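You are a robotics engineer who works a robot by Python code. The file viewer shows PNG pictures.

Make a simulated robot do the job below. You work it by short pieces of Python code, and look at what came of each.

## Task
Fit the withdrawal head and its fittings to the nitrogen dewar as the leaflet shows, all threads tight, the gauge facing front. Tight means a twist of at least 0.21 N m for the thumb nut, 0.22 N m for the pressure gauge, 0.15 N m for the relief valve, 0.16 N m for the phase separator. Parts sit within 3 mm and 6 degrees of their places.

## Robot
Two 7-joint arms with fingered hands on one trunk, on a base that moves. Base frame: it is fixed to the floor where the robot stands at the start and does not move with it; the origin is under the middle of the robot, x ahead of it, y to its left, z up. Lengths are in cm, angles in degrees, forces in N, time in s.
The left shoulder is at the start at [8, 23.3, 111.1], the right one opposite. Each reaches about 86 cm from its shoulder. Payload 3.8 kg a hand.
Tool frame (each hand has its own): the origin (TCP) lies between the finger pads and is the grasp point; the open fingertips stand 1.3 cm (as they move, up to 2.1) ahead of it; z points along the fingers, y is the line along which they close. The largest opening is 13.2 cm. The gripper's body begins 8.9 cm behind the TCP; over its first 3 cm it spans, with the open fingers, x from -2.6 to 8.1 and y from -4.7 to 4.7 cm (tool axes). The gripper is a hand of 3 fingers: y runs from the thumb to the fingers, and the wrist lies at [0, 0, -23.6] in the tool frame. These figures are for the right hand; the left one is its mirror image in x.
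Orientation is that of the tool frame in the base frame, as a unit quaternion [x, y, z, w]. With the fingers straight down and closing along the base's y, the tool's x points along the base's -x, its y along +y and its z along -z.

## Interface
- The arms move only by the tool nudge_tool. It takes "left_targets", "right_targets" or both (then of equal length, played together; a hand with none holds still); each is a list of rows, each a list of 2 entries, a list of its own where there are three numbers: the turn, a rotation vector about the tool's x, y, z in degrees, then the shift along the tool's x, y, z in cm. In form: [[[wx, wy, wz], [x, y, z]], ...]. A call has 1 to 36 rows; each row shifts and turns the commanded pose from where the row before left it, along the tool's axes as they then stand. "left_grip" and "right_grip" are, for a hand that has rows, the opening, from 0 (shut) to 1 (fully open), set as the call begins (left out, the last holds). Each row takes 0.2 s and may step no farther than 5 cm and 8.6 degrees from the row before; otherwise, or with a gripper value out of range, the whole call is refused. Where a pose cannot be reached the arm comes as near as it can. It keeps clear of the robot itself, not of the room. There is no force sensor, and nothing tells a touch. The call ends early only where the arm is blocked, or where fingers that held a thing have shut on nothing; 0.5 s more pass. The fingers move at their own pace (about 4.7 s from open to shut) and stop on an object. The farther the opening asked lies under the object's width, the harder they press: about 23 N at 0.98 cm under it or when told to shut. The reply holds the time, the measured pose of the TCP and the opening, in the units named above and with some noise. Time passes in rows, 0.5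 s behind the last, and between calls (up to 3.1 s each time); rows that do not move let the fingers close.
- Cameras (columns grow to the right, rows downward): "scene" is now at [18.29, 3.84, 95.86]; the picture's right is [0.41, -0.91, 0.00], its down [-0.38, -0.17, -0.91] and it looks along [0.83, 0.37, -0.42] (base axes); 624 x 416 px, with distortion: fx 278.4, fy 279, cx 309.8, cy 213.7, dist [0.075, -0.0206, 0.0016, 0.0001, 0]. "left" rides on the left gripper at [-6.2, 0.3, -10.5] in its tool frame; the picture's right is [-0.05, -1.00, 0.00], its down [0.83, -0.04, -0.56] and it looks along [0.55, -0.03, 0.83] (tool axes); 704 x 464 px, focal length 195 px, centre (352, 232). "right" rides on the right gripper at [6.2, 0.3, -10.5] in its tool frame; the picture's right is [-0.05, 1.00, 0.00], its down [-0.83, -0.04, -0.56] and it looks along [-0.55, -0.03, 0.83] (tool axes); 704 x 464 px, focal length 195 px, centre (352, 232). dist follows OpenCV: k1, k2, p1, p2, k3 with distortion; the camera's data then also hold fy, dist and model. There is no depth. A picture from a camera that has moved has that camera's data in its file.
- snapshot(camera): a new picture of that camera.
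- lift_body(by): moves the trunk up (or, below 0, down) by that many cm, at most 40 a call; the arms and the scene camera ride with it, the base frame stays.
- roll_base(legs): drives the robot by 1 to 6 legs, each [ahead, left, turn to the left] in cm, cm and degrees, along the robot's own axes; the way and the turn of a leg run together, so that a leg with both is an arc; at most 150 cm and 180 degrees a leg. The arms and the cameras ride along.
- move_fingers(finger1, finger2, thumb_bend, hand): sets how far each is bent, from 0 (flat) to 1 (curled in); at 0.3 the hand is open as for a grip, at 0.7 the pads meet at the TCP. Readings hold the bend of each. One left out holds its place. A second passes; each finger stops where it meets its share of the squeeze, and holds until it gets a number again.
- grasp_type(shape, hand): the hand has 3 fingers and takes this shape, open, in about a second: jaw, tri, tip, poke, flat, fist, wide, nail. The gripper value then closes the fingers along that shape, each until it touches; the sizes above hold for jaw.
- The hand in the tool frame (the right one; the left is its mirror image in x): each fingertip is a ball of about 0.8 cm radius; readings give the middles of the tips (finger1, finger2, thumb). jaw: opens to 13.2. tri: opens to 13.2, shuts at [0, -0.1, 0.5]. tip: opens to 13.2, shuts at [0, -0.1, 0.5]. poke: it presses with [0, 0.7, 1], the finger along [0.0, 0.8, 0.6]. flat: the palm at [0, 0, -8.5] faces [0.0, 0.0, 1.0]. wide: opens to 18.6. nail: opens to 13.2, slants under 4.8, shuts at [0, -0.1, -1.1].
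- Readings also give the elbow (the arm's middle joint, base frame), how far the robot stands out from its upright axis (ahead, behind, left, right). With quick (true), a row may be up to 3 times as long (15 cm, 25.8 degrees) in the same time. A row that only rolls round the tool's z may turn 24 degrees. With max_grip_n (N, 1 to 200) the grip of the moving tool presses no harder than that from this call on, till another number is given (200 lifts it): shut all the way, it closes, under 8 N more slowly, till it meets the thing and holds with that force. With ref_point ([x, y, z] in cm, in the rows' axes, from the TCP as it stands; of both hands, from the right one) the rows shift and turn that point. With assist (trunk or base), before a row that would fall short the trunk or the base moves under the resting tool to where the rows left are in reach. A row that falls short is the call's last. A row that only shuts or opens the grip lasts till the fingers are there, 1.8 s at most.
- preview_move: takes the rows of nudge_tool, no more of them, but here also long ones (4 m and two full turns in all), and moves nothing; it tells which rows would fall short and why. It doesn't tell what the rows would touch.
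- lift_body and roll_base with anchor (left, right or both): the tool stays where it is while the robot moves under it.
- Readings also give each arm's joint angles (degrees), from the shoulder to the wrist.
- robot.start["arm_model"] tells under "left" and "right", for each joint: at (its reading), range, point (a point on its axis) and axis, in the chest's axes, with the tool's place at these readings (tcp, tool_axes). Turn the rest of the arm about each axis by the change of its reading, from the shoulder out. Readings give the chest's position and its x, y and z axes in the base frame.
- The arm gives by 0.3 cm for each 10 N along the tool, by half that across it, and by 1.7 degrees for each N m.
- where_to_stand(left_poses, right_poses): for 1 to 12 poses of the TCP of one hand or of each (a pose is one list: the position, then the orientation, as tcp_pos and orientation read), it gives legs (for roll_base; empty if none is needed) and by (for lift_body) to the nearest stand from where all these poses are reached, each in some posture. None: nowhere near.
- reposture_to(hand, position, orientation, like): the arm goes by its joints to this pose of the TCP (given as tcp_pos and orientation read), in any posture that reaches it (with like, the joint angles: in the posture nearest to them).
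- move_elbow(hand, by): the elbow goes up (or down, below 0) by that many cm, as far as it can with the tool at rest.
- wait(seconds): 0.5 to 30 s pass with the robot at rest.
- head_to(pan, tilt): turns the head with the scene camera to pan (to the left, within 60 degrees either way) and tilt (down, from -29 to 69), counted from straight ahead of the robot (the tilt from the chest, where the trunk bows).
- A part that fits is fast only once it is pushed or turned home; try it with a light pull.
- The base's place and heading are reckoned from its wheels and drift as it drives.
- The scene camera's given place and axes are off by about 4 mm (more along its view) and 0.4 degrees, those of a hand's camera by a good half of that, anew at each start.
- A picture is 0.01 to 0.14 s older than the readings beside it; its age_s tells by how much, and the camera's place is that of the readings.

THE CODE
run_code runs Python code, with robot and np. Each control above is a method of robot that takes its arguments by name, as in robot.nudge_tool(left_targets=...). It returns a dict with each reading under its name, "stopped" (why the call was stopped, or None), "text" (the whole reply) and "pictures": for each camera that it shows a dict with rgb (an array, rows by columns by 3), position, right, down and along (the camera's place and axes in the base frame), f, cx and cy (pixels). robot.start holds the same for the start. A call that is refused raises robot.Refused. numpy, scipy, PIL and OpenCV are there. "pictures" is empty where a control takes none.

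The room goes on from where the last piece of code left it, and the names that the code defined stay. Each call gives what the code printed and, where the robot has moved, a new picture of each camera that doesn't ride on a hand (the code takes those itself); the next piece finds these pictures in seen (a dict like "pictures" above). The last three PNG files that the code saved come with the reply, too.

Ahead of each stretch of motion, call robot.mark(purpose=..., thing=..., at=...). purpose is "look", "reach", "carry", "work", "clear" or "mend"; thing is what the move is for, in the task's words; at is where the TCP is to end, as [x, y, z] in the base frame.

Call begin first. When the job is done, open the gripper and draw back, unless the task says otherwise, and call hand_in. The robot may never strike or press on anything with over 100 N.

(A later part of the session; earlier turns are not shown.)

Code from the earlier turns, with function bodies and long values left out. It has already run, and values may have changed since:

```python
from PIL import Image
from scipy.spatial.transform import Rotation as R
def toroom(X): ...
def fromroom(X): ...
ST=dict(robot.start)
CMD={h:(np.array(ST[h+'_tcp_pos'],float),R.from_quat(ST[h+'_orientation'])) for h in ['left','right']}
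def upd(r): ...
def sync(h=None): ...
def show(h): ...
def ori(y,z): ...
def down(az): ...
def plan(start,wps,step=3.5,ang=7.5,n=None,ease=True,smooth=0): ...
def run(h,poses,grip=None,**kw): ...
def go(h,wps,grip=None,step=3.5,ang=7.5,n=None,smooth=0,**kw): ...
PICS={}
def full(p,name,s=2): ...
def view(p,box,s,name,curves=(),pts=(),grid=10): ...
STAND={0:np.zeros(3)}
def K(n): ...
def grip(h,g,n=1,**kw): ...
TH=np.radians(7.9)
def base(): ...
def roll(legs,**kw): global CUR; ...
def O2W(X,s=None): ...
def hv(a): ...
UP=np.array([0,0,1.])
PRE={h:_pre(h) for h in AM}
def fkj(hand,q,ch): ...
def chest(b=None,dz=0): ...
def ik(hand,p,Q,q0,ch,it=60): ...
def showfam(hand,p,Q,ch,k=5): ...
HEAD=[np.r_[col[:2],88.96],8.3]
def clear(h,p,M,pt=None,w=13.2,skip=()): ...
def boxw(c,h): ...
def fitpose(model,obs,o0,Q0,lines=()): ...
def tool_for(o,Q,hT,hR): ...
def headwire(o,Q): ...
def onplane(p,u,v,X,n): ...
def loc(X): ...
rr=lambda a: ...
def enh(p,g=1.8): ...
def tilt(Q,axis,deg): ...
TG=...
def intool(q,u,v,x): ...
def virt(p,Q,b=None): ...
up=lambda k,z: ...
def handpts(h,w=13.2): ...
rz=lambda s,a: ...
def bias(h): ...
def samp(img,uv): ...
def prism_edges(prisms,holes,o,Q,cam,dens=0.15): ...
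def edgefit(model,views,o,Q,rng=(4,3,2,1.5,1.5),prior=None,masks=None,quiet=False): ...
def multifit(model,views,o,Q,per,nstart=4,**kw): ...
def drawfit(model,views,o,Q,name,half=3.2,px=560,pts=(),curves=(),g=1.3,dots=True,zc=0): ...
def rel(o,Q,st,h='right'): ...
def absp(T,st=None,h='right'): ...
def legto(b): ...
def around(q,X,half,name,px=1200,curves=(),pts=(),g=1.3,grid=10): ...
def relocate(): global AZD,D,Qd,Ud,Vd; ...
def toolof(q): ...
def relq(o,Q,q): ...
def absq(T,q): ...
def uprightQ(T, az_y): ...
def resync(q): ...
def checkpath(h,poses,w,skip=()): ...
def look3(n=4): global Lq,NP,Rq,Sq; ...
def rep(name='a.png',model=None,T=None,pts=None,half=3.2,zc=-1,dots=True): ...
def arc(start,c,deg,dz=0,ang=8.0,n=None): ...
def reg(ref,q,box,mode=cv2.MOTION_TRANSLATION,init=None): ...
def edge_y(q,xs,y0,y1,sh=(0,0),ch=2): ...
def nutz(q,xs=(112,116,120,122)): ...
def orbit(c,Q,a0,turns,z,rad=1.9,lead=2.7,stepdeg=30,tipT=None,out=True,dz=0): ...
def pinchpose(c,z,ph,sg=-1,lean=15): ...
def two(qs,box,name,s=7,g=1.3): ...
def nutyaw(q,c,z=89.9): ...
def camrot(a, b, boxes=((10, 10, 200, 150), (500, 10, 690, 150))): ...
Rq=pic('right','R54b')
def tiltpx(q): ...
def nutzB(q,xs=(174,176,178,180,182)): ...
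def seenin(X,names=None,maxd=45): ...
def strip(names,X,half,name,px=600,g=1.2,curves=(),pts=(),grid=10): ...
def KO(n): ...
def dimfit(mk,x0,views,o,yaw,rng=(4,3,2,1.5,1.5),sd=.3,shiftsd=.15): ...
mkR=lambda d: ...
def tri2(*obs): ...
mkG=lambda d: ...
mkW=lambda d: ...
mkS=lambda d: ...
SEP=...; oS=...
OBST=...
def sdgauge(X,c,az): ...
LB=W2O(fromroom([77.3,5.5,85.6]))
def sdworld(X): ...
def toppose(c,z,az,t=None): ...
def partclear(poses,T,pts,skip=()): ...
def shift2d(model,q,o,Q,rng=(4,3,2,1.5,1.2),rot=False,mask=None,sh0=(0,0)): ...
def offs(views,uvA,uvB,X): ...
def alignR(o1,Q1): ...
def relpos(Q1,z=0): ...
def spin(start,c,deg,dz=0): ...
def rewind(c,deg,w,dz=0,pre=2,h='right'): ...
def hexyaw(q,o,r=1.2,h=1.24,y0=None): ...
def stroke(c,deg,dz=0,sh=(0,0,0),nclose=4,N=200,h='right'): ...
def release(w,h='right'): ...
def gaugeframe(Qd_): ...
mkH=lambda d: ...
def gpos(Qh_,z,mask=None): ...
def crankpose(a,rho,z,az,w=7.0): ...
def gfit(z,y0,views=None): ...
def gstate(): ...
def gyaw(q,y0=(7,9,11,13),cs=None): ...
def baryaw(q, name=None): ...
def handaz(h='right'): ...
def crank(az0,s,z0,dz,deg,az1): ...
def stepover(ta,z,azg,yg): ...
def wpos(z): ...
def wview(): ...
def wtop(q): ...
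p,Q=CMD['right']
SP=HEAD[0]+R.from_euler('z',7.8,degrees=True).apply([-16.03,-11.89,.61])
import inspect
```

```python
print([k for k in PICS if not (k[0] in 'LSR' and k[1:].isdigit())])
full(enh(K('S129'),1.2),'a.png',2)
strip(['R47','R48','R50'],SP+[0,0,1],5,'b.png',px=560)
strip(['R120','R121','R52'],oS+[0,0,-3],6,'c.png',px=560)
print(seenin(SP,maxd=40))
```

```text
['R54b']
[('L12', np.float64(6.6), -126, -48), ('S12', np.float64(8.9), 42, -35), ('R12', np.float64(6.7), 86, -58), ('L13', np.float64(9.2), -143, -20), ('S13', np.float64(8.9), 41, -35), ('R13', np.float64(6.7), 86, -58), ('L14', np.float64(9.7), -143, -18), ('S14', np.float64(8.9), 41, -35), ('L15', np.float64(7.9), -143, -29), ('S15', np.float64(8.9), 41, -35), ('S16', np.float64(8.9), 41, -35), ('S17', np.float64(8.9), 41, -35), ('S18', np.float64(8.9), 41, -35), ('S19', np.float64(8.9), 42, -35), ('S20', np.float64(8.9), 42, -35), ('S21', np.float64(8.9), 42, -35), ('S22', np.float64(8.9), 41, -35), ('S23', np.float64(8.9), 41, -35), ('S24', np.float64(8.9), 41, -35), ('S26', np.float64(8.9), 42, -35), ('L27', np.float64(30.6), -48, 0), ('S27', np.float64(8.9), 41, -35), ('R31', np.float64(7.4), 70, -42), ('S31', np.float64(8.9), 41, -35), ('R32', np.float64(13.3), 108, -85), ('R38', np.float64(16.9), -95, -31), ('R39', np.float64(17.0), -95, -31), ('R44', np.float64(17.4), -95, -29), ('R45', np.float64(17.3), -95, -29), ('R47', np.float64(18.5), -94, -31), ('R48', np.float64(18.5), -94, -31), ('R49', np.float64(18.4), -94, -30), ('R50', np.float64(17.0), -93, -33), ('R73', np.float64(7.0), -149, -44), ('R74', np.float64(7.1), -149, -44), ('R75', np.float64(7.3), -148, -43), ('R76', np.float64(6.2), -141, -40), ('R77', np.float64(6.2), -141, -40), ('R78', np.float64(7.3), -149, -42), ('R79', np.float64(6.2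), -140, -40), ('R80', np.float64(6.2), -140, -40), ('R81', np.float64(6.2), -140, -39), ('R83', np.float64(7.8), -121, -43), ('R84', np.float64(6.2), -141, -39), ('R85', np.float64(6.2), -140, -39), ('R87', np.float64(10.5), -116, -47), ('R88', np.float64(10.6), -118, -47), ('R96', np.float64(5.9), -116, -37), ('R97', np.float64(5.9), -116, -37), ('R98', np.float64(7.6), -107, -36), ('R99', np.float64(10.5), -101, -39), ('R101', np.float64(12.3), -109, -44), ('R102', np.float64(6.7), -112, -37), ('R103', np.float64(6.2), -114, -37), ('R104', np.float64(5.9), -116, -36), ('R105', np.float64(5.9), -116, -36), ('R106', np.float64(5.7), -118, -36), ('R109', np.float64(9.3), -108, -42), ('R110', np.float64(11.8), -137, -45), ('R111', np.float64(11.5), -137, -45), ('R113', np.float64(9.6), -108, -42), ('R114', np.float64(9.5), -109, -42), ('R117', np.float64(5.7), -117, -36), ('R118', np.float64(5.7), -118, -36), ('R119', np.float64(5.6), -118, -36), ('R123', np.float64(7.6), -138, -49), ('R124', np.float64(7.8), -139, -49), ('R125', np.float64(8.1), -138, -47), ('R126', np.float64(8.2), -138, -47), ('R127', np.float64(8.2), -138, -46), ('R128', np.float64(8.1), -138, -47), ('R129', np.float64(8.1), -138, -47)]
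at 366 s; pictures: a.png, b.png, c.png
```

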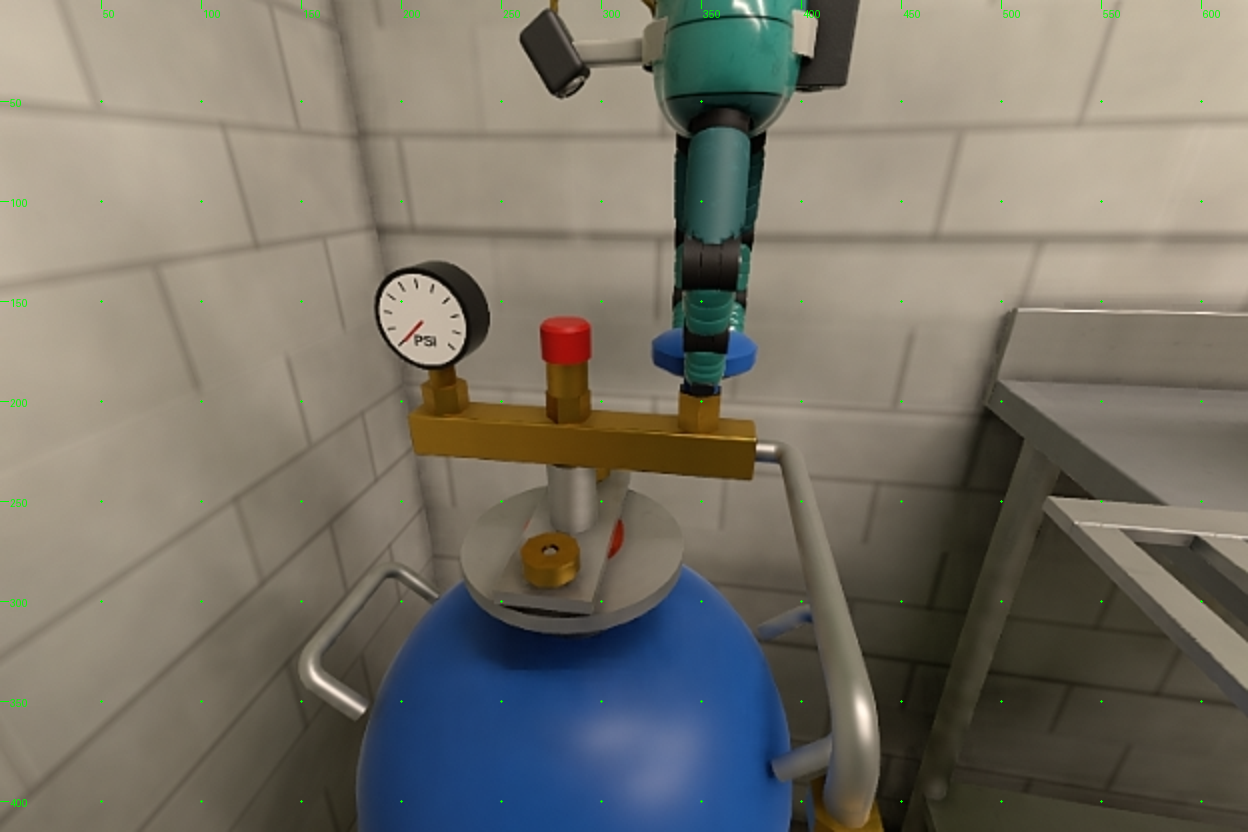

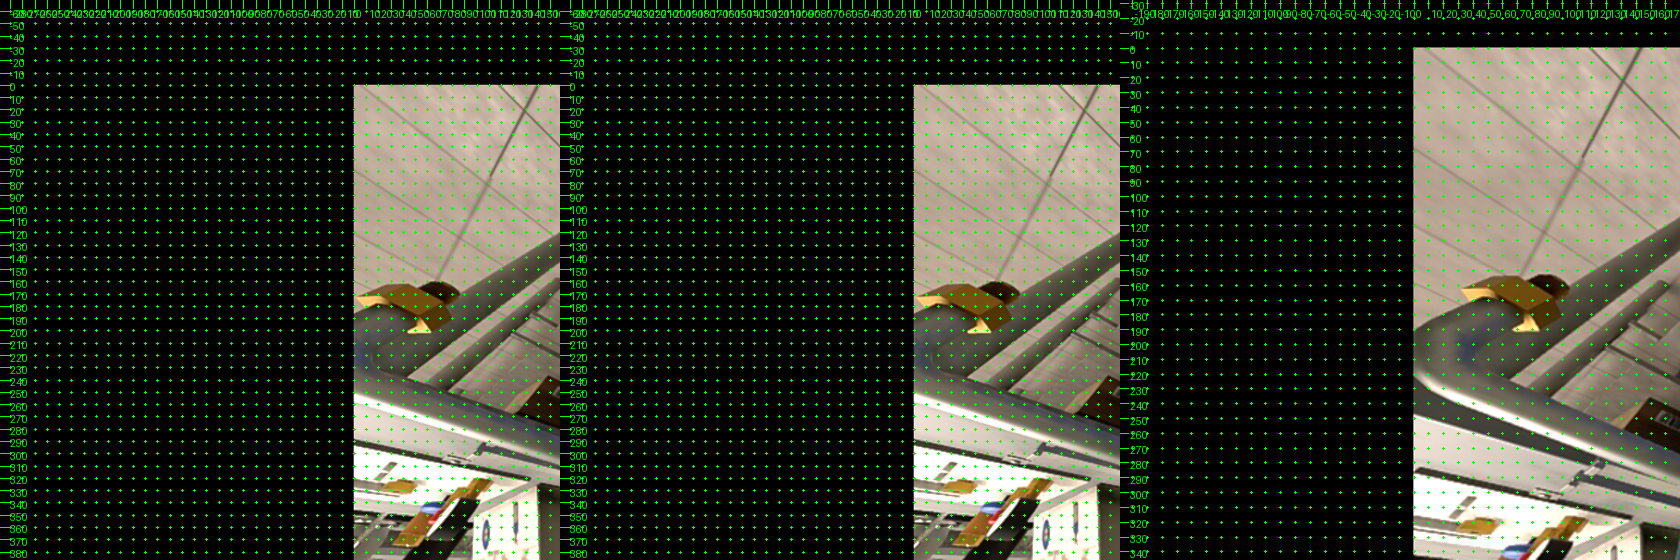

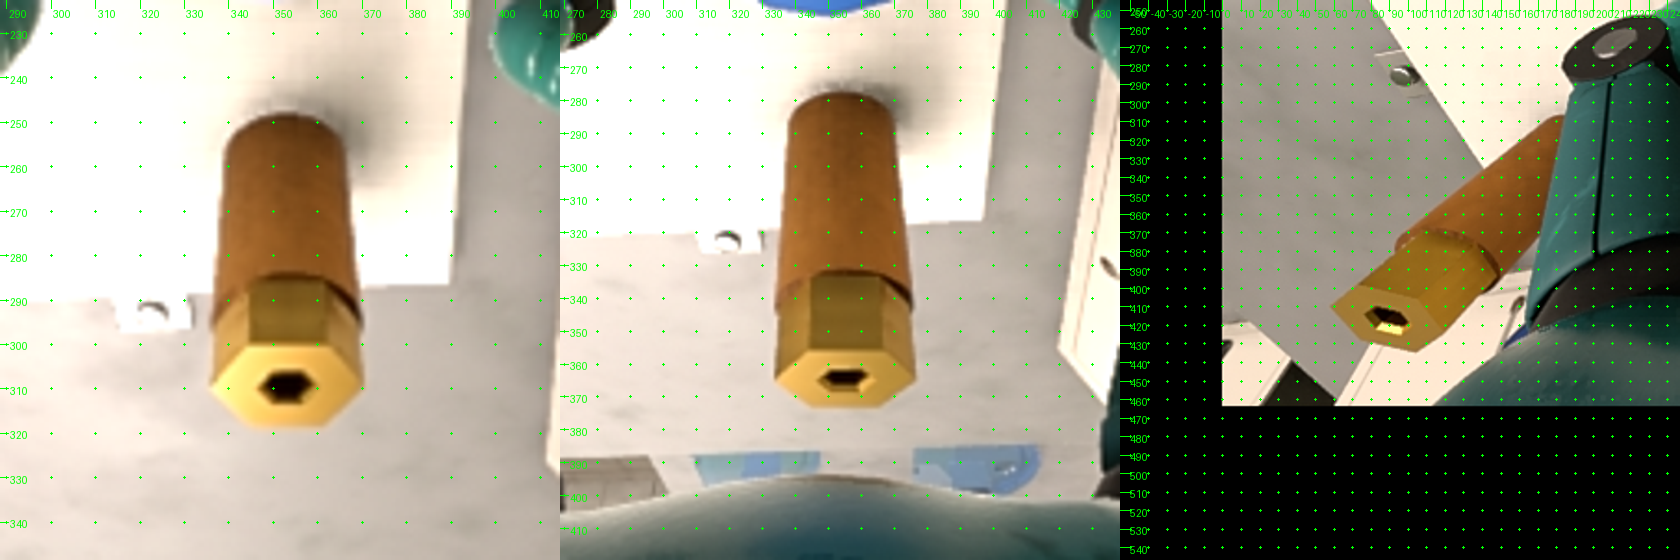

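```python
print(LB, seenin(LB+[0,0,12],maxd=80)[:60])
strip(['L27','S22','R87','R101'],SP+[0,0,1],5,'b.png',px=450)
```

```text
[76.696 17.222 85.6  ] [('S0', np.float64(5.3), 13, 2), ('R0', np.float64(5.7), 26, -20), ('L1', np.float64(9.4), -42, -21), ('S1', np.float64(5.3), 13, 2), ('R1', np.float64(5.7), 26, -20), ('S2', np.float64(5.3), 13, 2), ('S3', np.float64(5.3), 13, 2), ('S4', np.float64(5.3), 13, 2), ('S5', np.float64(5.3), 13, 2), ('S6', np.float64(5.3), 13, 2), ('R6', np.float64(5.7), 26, -20), ('S7', np.float64(5.3), 13, 2), ('S8', np.float64(5.3), 13, 2), ('S9', np.float64(5.3), 13, 2), ('L10', np.float64(11.6), -43, -17), ('L11', np.float64(8.3), -44, -33), ('S11', np.float64(5.0), 13, -10), ('R11', np.float64(4.8), 26, -29), ('S12', np.float64(13.3), -41, -9), ('R12', np.float64(5.7), -53, -26), ('S13', np.float64(13.3), -41, -9), ('R13', np.float64(5.7), -53, -26), ('S14', np.float64(13.3), -41, -9), ('S15', np.float64(13.3), -41, -9), ('L16', np.float64(7.5), -50, 11), ('S16', np.float64(13.3), -41, -9), ('R16', np.float64(5.6), -11, -27), ('S17', np.float64(13.3), -41, -9), ('S18', np.float64(13.3), -41, -9), ('S19', np.float64(13.3), -41, -9), ('R19', np.float64(5.6), -11, -27), ('S20', np.float64(13.3), -41, -9), ('R20', np.float64(5.6), -11, -27), ('S21', np.float64(13.3), -41, -9), ('R21', np.float64(5.6), -11, -27), ('S22', np.float64(13.3), -41, -9), ('R22', np.float64(5.6), -11, -27), ('S23', np.float64(13.3), -41, -9), ('R23', np.float64(5.6), -11, -27), ('S24', np.float64(13.3), -41, -9), ('R24', np.float64(5.6), -11, -27), ('R25', np.float64(5.6), -11, -27), ('R26', np.float64(5.6), -11, -27), ('S26', np.float64(13.3), -41, -9), ('S27', np.float64(13.3), -41, -9), ('R28', np.float64(10.8), 26, -2), ('R29', np.float64(11.7), 26, 4), ('R30',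 np.float64(11.8), 26, 4), ('S31', np.float64(13.3), -41, -9), ('R70', np.float64(21.4), -16, -31), ('R120', np.float64(21.2), -42, -25), ('R121', np.float64(34.6), -42, -6), ('R122', np.float64(35.4), -40, -5), ('R123', np.float64(3.7), -79, -11), ('R124', np.float64(3.7), -79, -10), ('R125', np.float64(3.8), -79, -9), ('R126', np.float64(3.8), -79, -9), ('R127', np.float64(3.8), -79, -9), ('R128', np.float64(3.8), -79, -9), ('R129', np.float64(3.8), -79, -9)]
at 366 s; pictures: b.png
```

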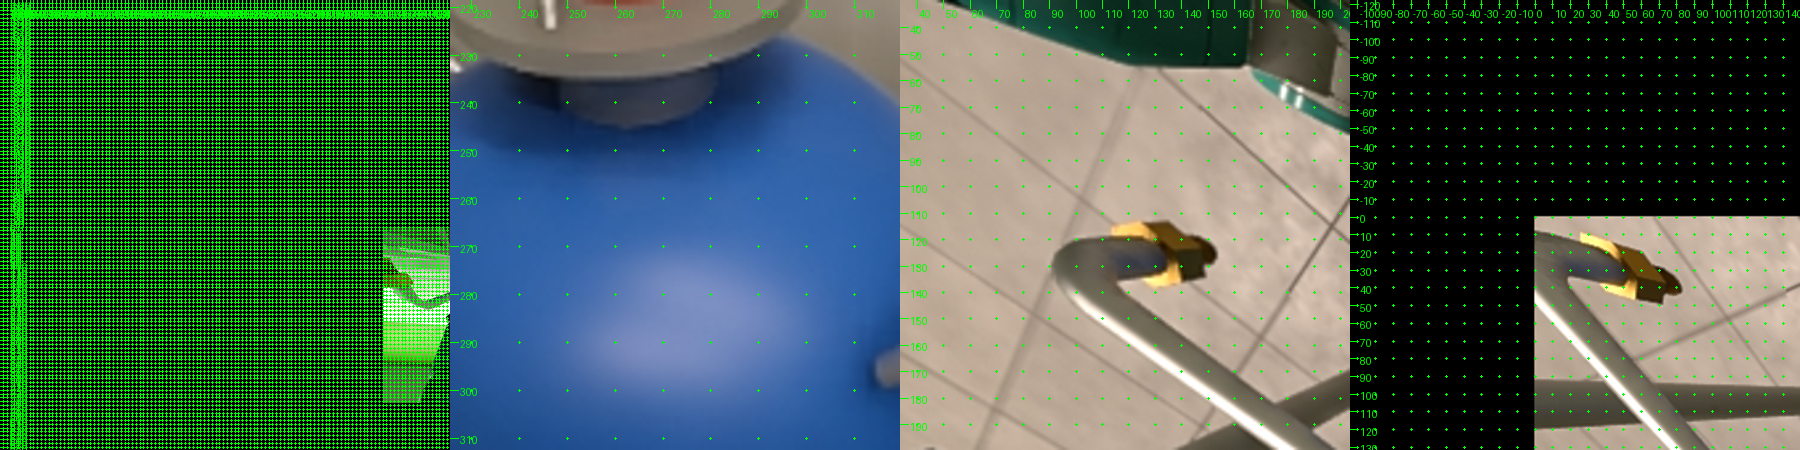

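```python
q=K('R29');im=Image.fromarray(enh(q,1.0)['rgb']).rotate(90,expand=True).resize((464*2,704*2),Image.LANCZOS);im.save('a.png')
full(K('S0'),'b.png',2.5)
full(K('S12'),'c.png',2)
```

```text
at 366 s; pictures: a.png, b.png, c.png
```

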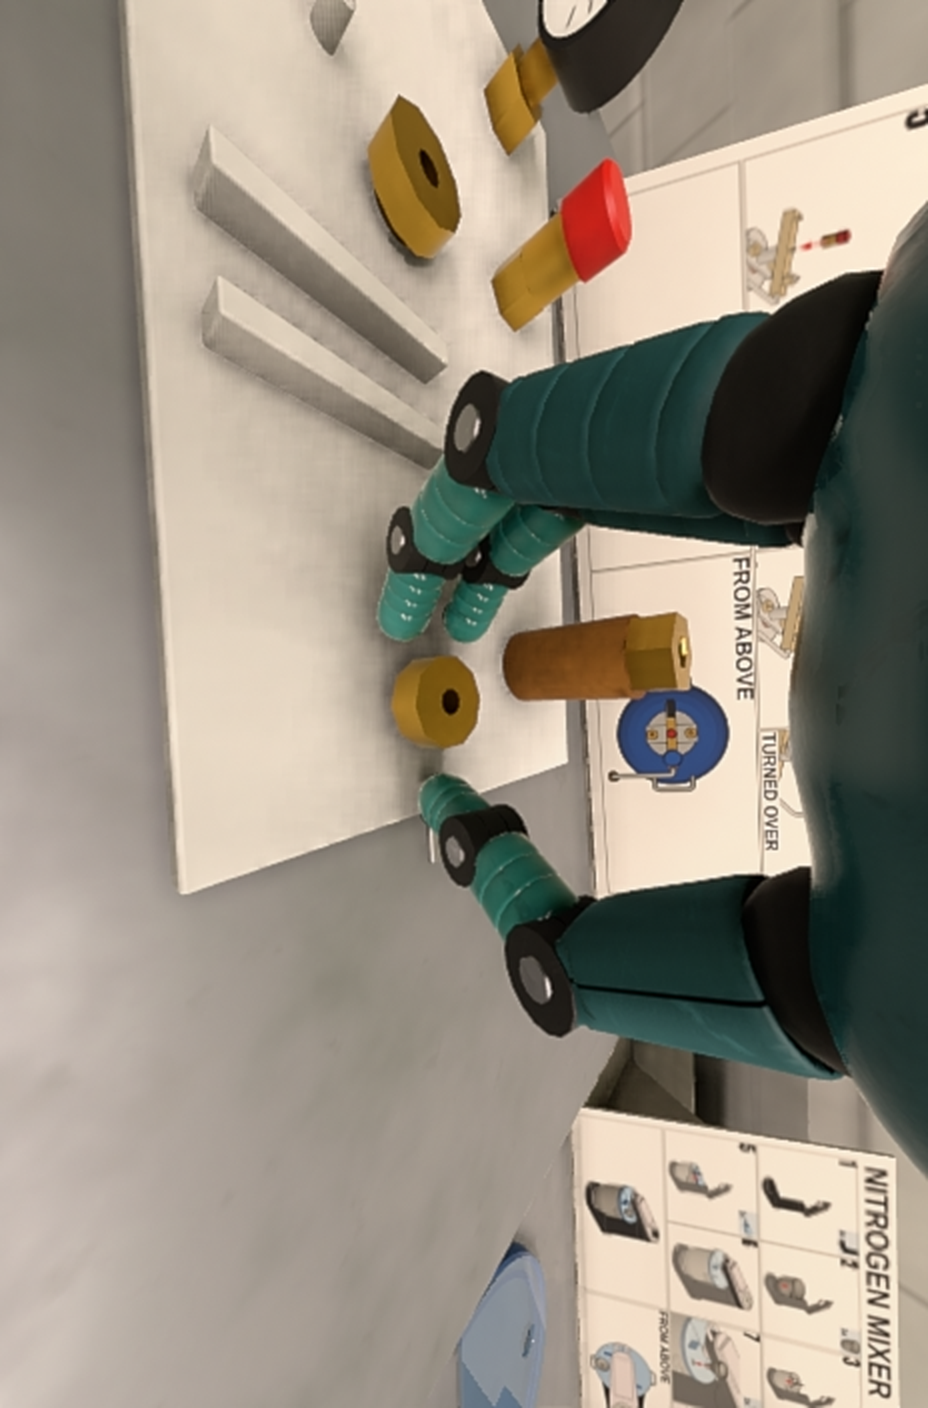

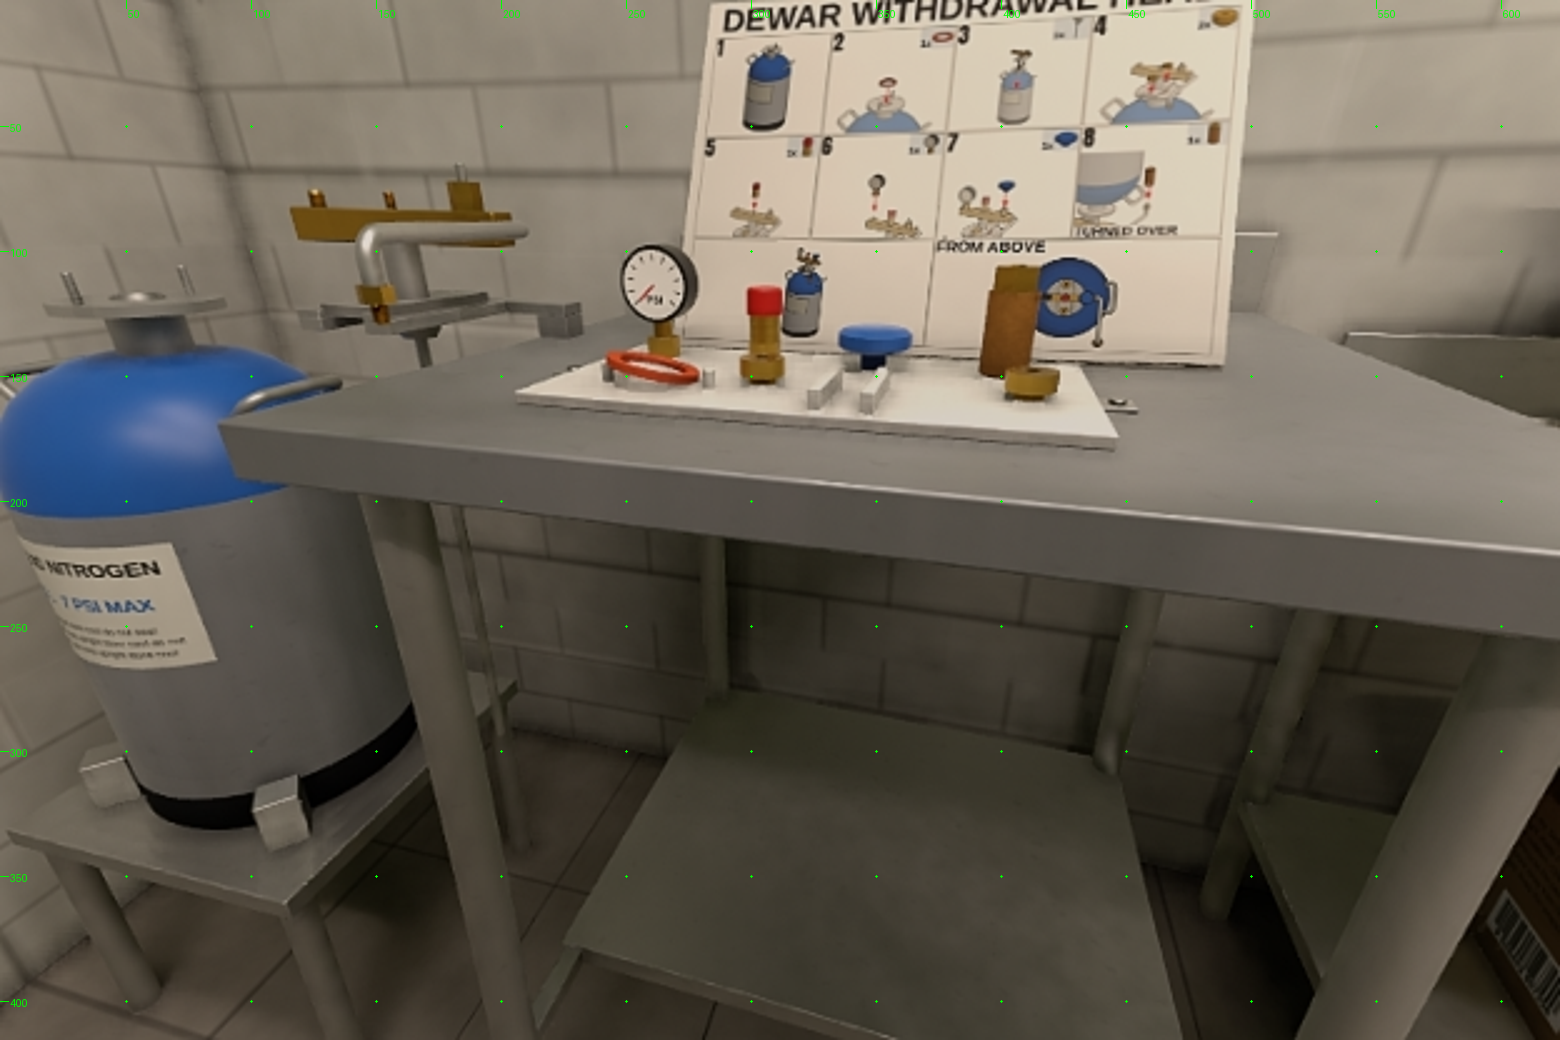

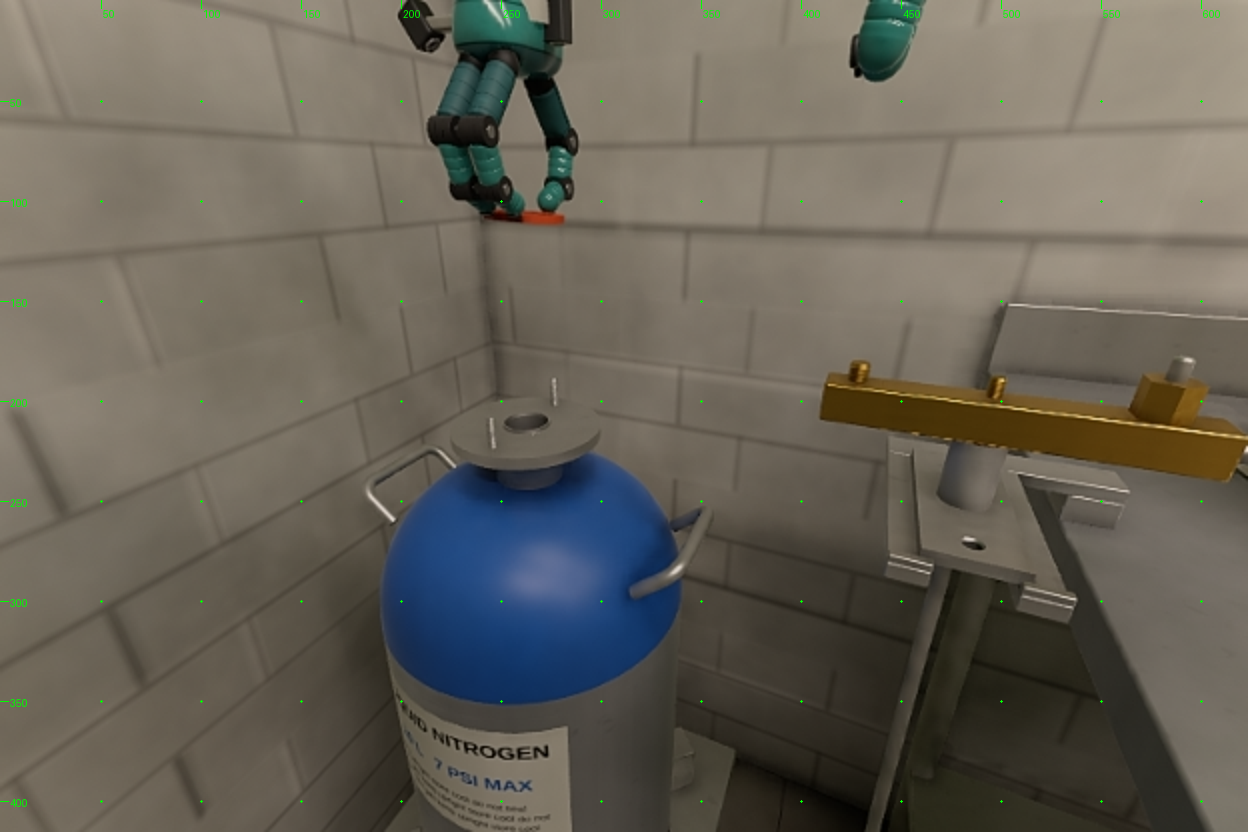

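```python
def side(az,pitch):
    z=hv(az)*np.cos(np.radians(pitch))-UP*np.sin(np.radians(pitch));return ori(hv(az-90),z)
print(side(0,20).as_matrix().round(2))
cT=np.array([0,-0.02,0.45])
def sidepose(top,az,pitch,dz=-3.1,cT=cT):
    Q=side(az,pitch);return np.array(top)+[0,0,dz]-Q.apply(cT),Q
ch=chest()
for az in(-60,-47,-35):
    print(az);p,Q=sidepose(oS,az,20);showfam('right',p,Q,ch);print(clear('right',p,Q.as_matrix(),None,6,skip=('t_sep',)))
q=K('R120');full(enh(q,0.8),'a.png',2)
```

```text
[[ 0.34  0.    0.94]
 [ 0.   -1.    0.  ]
 [ 0.94  0.   -0.34]]
-60
    1 [ 13.   8.  72. 109. 153.  52. -67.] elb [43. 42. 87.] m 11.0
    1 [  1.  14.  60. 108. 153.  58. -52.] elb [38. 37. 87.] m 11.0
    1 [  39.    6.   99.  109.  162.   40. -105.] elb [54. 50. 91.] m 2.0
    1 [  79.   32.  141.  108. -162.   41.  169.] elb [ 69.  48. 110.] m 2.0
    1 [  19.  109.  -78.  109. -164.   74.   67.] elb [ 51.  19. 126.] m 0.0
    -1 [ 11.   9.  70. 109. -27. -53. 115.] elb [42. 41. 87.] m 32.0
    -1 [ 44.   7. 104. 109. -14. -39.  66.] elb [57. 50. 92.] m 30.0
    -1 [ -36.   62.   19.  106.   -6.  -79. -165.] elb [ 34.  16. 108.] m 7.0
    -1 [  23.  109.  -83.  109.   16.  -74. -112.] elb [ 51.  19. 126.] m 35.0
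    -1 [  80.  107. -142.  107.   14.  -73. -110.] elb [ 52.  20. 126.] m 5.0
(np.float64(2.8), 'table')
-47
    -1 [ 12.   7.  80. 111.  -1. -49.  89.] elb [42. 42. 86.] m 30.0
    -1 [-13.  18.  55. 110.  -9. -51. 129.] elb [32. 32. 90.] m 34.0
    -1 [ 64.  25. 133. 110.  13. -57.   7.] elb [ 66.  48. 102.] m 14.0
    -1 [  34.  111. -102.  111.   -3.  -68. -104.] elb [ 50.  19. 127.] m 33.0
    -1 [-63. 116.  -9. 107.   3. -68. -97.] elb [ 52.  21. 127.] m 3.0
(np.float64(2.8), 'table')
-35
    1 [  15.    9.   91.  109. -157.   54. -118.] elb [43. 42. 87.] m 7.0
    1 [  29.   11.  105.  109. -157.   60. -137.] elb [51. 44. 89.] m 7.0
    1 [-60.  70.  20. 107. 160.  50.  36.] elb [ 31.  15. 118.] m 4.0
    1 [159. 109. 123. 102. 158.  65.  87.] elb [ 50.  19. 127.] m 6.0
    1 [-43. 114. -35. 108. 164.  66.  89.] elb [ 50.  20. 127.] m 0.0
    -1 [  8.   9.  85. 109.  22. -51.  70.] elb [40. 40. 86.] m 32.0
    -1 [-15.  16.  62. 109.  13. -43. 106.] elb [30. 32. 90.] m 35.0
    -1 [ 54.  25. 130. 108.  17. -72.  11.] elb [63. 45. 98.] m 17.0
    -1 [  47.  113. -123.  109.  -22.  -65.  -96.] elb [ 49.  19. 127.] m 24.0
    -1 [-47. 114. -32. 107. -16. -66. -91.] elb [ 51.  20. 127.] m 19.0
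(np.float64(2.8), 'table')
at 366 s; pictures: a.png
```

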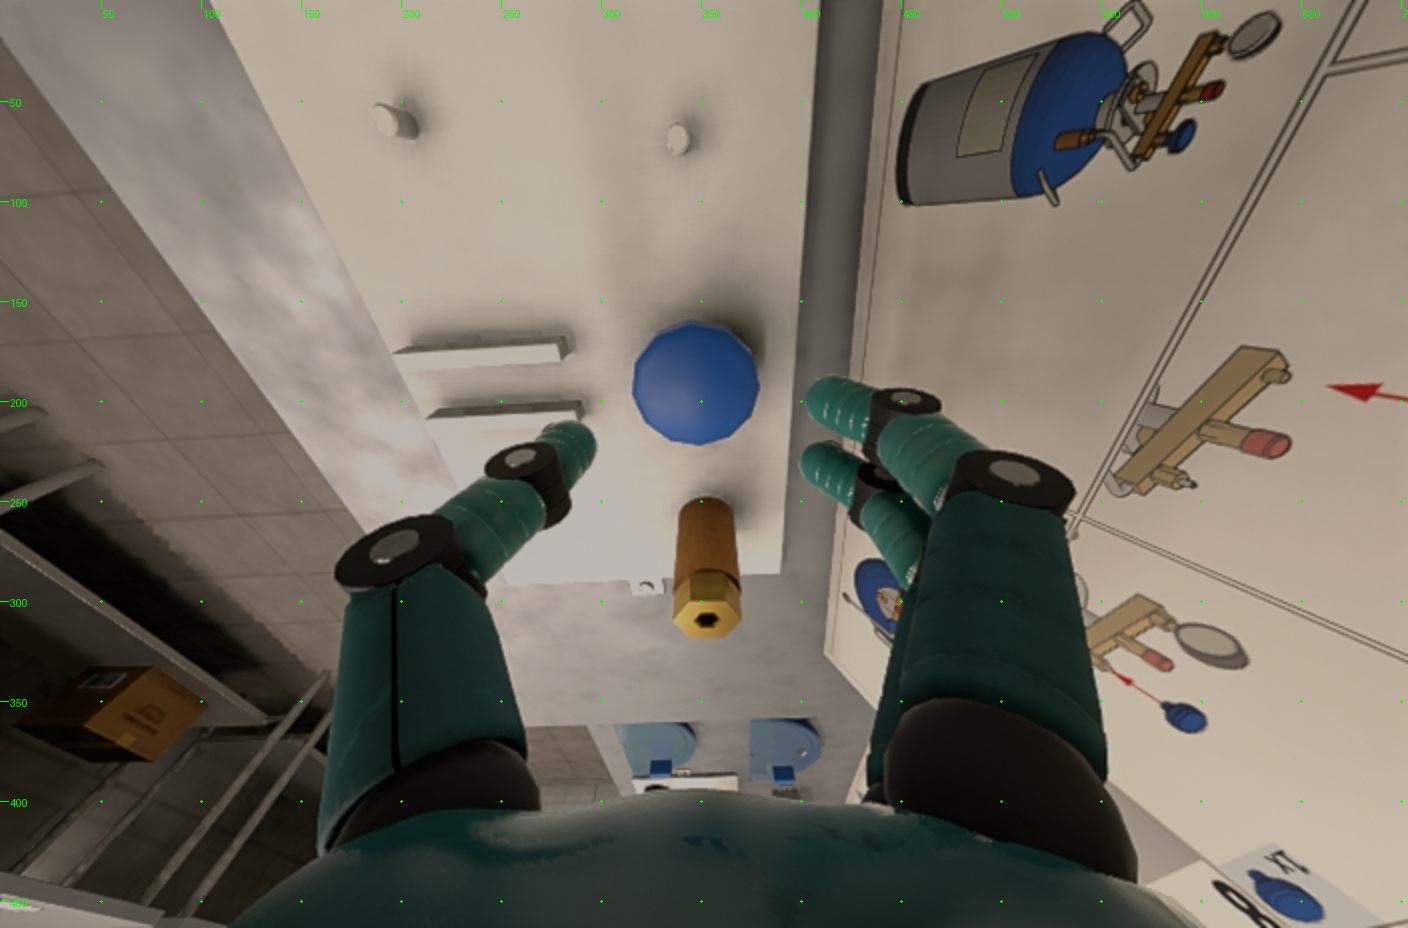

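```python
def manifold(h,p,Q,q0,ch,n=60,st=10):
    q,ok=ik(h,p,Q,q0,ch);out=[];v0=None;rg=PRE[h][7]
    for i in range(n):
        J=fkj(h,q,ch)[3];v=np.linalg.svd(J)[2][-1]
        if v0 is not None and v@v0<0:v=-v
        v0=v;qq=(q+180)%360-180;out.append(np.r_[qq,fkj(h,q,ch)[2][3],np.minimum(qq-rg[:,0],rg[:,1]-qq).min()]);q,ok=ik(h,p,Q,q+v*st,ch)
    return np.array(out)
np.set_printoptions(linewidth=170,suppress=True)
for az in(-60,-40):
    p,Q=sidepose(oS,az,20);M=manifold('right',p,Q,[34,111,-102,111,-3,-68,-104],ch,36,25)
    print(az)
    for x in M:print(x[:7].round(),toroom(x[7:10]).round(),x[10].round())
```

```text
-60
[  38.  109.  -99.  109.   15.  -74. -112.] [ 51.  19. 126.] 35.0
[  56.  108. -117.  109.   14.  -73. -111.] [ 51.  19. 126.] 30.0
[  73.  108. -135.  108.   14.  -73. -110.] [ 52.  20. 126.] 12.0
[  90.  106. -153.  107.   14.  -73. -109.] [ 52.  20. 126.] -6.0
[ 103.  102. -171.  106.   16.  -71. -103.] [ 54.  21. 127.] -24.0
[106.  92. 179. 106.  19. -68. -93.] [ 58.  24. 128.] -32.0
[103.  78. 170. 106.  23. -63. -77.] [ 64.  30. 127.] -23.0
[ 97.  64. 162. 106.  25. -56. -60.] [ 68.  35. 124.] -15.0
[ 91.  51. 154. 107.  25. -50. -43.] [ 70.  41. 120.] -7.0
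[ 84.  39. 147. 107.  22. -44. -25.] [ 70.  45. 114.] 0.0
[ 77.  29. 139. 108.  16. -40.  -6.] [ 69.  49. 109.] 8.0
[ 69.  21. 130. 108.   9. -37.  13.] [ 67.  51. 104.] 17.0
[ 61.  15. 122. 108.   0. -36.  32.] [64. 52. 99.] 25.0
[ 52.  10. 112. 109.  -8. -37.  51.] [60. 51. 95.] 33.0
[ 42.   7. 102. 109. -16. -39.  70.] [56. 50. 91.] 30.0
[ 31.   5.  91. 109. -22. -43.  87.] [51. 48. 89.] 28.0
[ 19.   7.  78. 109. -26. -49. 104.] [46. 44. 87.] 30.0
[  7.  11.  66. 109. -27. -55. 120.] [41. 40. 87.] 34.0
[ -4.  18.  54. 108. -26. -62. 136.] [36. 34. 88.] 36.0
[-14.  27.  43. 108. -23. -68. 152.] [33. 28. 92.] 20.0
[-23.  39.  33. 107. -18. -74. 167.] [32. 23. 97.] 5.0
[ -31.   52.   25.  107.  -11.  -78. -177.] [ 33.  18. 103.] -5.0
[ -38.   66.   17.  106.   -4.  -80. -161.] [ 35.  15. 110.] 11.0
[ -43.   80.    9.  106.    4.  -80. -144.] [ 39.  15. 116.] 23.0
[ -45.   95.   -1.  106.   12.  -78. -129.] [ 44.  16. 122.] 21.0
[ -41.  103.  -12.  106.   16.  -76. -120.] [ 48.  17. 124.] 25.0
[ -28.  107.  -28.  107.   17.  -74. -116.] [ 49.  18. 125.] 37.0
[ -11.  108.  -47.  108.   17.  -74. -114.] [ 50.  19. 125.] 36.0
[   6.  108.  -65.  109.   17.  -74. -113.] [ 50.  19. 125.] 35.0
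[  23.  109.  -83.  109.   16.  -74. -112.] [ 51.  19. 126.] 35.0
[  41.  109. -101.  109.   15.  -74. -112.] [ 51.  19. 126.] 35.0
[  58.  108. -119.  108.   14.  -73. -111.] [ 51.  19. 126.] 28.0
[  75.  108. -137.  108.   14.  -73. -110.] [ 52.  20. 126.] 10.0
[  92.  106. -155.  107.   14.  -72. -108.] [ 52.  20. 126.] -8.0
[ 104.  101. -172.  106.   16.  -71. -102.] [ 55.  22. 127.] -25.0
[106.  90. 177. 106.  20. -67. -91.] [ 59.  25. 128.] -30.0
-40
[  31.  112. -104.  110.  -13.  -66.  -99.] [ 49.  19. 127.] 34.0
[  49.  112. -122.  110.  -15.  -66. -100.] [ 49.  19. 127.] 25.0
[  67.  113. -139.  109.  -16.  -66. -101.] [ 49.  19. 127.] 8.0
[  85.  115. -156.  108.  -16.  -65. -103.] [ 48.  18. 127.] -9.0
[ 101.  120. -167.  107.  -18.  -63. -109.] [ 45.  18. 126.] -20.0
[ 110.  130. -168.  106.  -20.  -59. -121.] [ 40.  17. 124.] -21.0
[ 119.  144. -163.  106.  -21.  -54. -138.] [ 34.  16. 119.] -16.0
[ 126.  157. -157.  105.  -20.  -49. -156.] [ 30.  18. 114.] -10.0
[ 134.  169. -150.  105.  -17.  -44. -175.] [ 27.  21. 108.] -22.0
[ 142.  179. -143.  104.  -13.  -40.  166.] [ 27.  24. 103.] -32.0
[ 150. -172. -135.  104.   -7.  -38.  147.] [27. 28. 99.] -149.0
[ 159. -165. -127.  104.   -0.  -37.  127.] [29. 32. 95.] -142.0
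[ 169. -159. -117.  103.    6.  -38.  108.] [32. 36. 92.] -136.0
[ 180. -155. -107.  103.   11.  -40.   90.] [36. 39. 91.] -132.0
[-168. -153.  -95.  103.   15.  -42.   72.] [41. 43. 90.] -130.0
[-156. -153.  -83.  103.   18.  -46.   55.] [46. 45. 91.] -130.0
[-143. -156.  -71.  103.   19.  -50.   38.] [52. 47. 94.] -133.0
[-131. -162.  -59.  103.   18.  -55.   21.] [57. 47. 98.] -139.0
[-119. -170.  -48.  104.   16.  -59.    5.] [ 62.  46. 103.] -147.0
[-109.  180.  -38.  104.   13.  -63.  -12.] [ 65.  44. 109.] -43.0
[-100.  168.  -29.  105.    9.  -66.  -29.] [ 66.  40. 115.] -34.0
[-91. 155. -22. 105.   5. -68. -46.] [ 64.  35. 121.] -25.0
[-83. 141. -16. 106.  -0. -69. -63.] [ 61.  29. 125.] -17.0
[-74. 126. -12. 107.  -5. -68. -80.] [ 56.  24. 127.] -8.0
[-64. 118. -14. 107.  -7. -67. -90.] [ 53.  21. 128.] 2.0
[-49. 114. -26. 108.  -9. -67. -95.] [ 51.  20. 127.] 17.0
[-31. 113. -43. 109. -10. -66. -96.] [ 50.  19. 127.] 34.0
[-13. 112. -60. 110. -11. -66. -97.] [ 50.  19. 127.] 34.0
[  5. 112. -78. 110. -12. -66. -98.] [ 50.  19. 127.] 34.0
[ 23. 112. -96. 110. -13. -66. -99.] [ 49.  19. 127.] 34.0
[  40.  112. -113.  110.  -14.  -66.  -99.] [ 49.  19. 127.] 34.0
[  58.  113. -131.  109.  -15.  -66. -100.] [ 49.  19. 127.] 16.0
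[  76.  114. -148.  109.  -16.  -65. -102.] [ 48.  19. 127.] -1.0
[  94.  117. -163.  107.  -17.  -64. -105.] [ 47.  18. 127.] -16.0
[ 104.  123. -168.  107.  -19.  -62. -112.] [ 44.  17. 126.] -21.0
[ 114.  135. -166.  106.  -20.  -57. -128.] [ 38.  16. 122.] -19.0
at 366 s; pictures: none, as the robot has not moved
```

```python
pl=lambda p,Q:[float(v) for v in np.r_[p,Q.as_quat()]]
poses=[pl(*sidepose(SP+[0,0,.7],a,20)) for a in(0,25,50,75,100)]
print(robot.where_to_stand(right_poses=poses)['text'])
poses2=[pl(*sidepose(SP+[0,0,.7],a,20)) for a in(30,50,75,100)]
print(robot.where_to_stand(right_poses=poses2)['text'])
print(robot.where_to_stand(right_poses=poses+[pl(*sidepose(oS,0,20))])['text'])
print(seenin(np.array([-35,55,10.]),maxd=200)[-40:])
```

```text
legs: [[-7.5, 0.0, 0.0]]
by: 0.0
legs: [[0.0, 7.5, 0.0]]
by: 0.0
legs: [[-7.5, 0.0, 0.0]]
by: 0.0
[('R72', np.float64(3.2), 161, -41), ('R73', np.float64(1.5), -161, -43), ('R74', np.float64(1.5), -161, -43), ('R75', np.float64(1.5), -161, -43), ('R76', np.float64(1.4), -159, -43), ('R77', np.float64(1.4), -159, -43), ('R78', np.float64(1.5), -161, -43), ('R79', np.float64(1.4), -159, -42), ('R80', np.float64(1.4), -159, -42), ('R81', np.float64(1.4), -159, -42), ('R83', np.float64(2.3), -156, -44), ('R84', np.float64(1.4), -159, -42), ('R85', np.float64(1.4), -159, -42), ('R89', np.float64(1.9), 165, -43), ('R90', np.float64(2.0), 165, -41), ('R91', np.float64(2.0), 165, -41), ('R92', np.float64(2.6), -159, -45), ('R93', np.float64(2.6), -159, -45), ('R94', np.float64(2.6), -159, -44), ('R95', np.float64(2.6), -159, -44), ('R96', np.float64(1.8), -153, -43), ('R97', np.float64(1.8), -153, -43), ('R102', np.float64(2.2), -152, -44), ('R103', np.float64(2.0), -152, -43), ('R104', np.float64(1.8), -153, -43), ('R105',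 np.float64(1.8), -153, -43), ('R106', np.float64(1.7), -153, -43), ('R107', np.float64(2.6), -159, -44), ('R110', np.float64(2.0), -159, -44), ('R111', np.float64(2.0), -159, -44), ('R117', np.float64(1.7), -153, -43), ('R118', np.float64(1.7), -153, -43), ('R119', np.float64(1.6), -153, -43), ('R123', np.float64(2.0), -160, -45), ('R124', np.float64(2.0), -160, -44), ('R125', np.float64(2.0), -160, -44), ('R126', np.float64(2.0), -160, -44), ('R127', np.float64(2.0), -160, -44), ('R128', np.float64(2.0), -160, -44), ('R129', np.float64(2.0), -160, -44)]
at 366 s; pictures: scene
```

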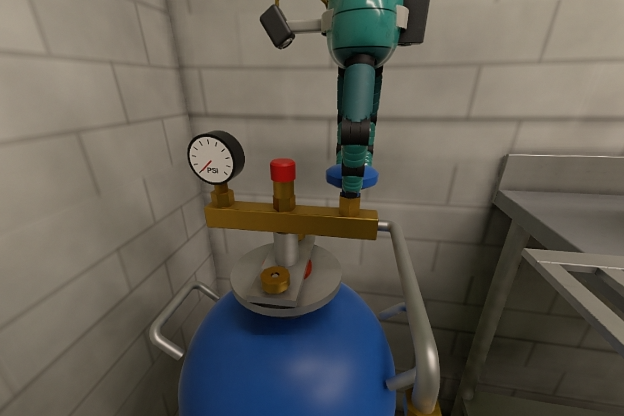

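```python
for n,f in(('R72','a.png'),('R92','b.png')):
    q=K(n);circ=lambda c,r,z:np.array([np.r_[c[:2],z]+r*hv(a) for a in range(0,361,10)])
    view(enh(q,1.0),(0,0,704,464),2,f,curves=[circ(base(),28,0),circ([-8,58],28,0)],grid=50)
```

```text
at 366 s; pictures: a.png, b.png
```

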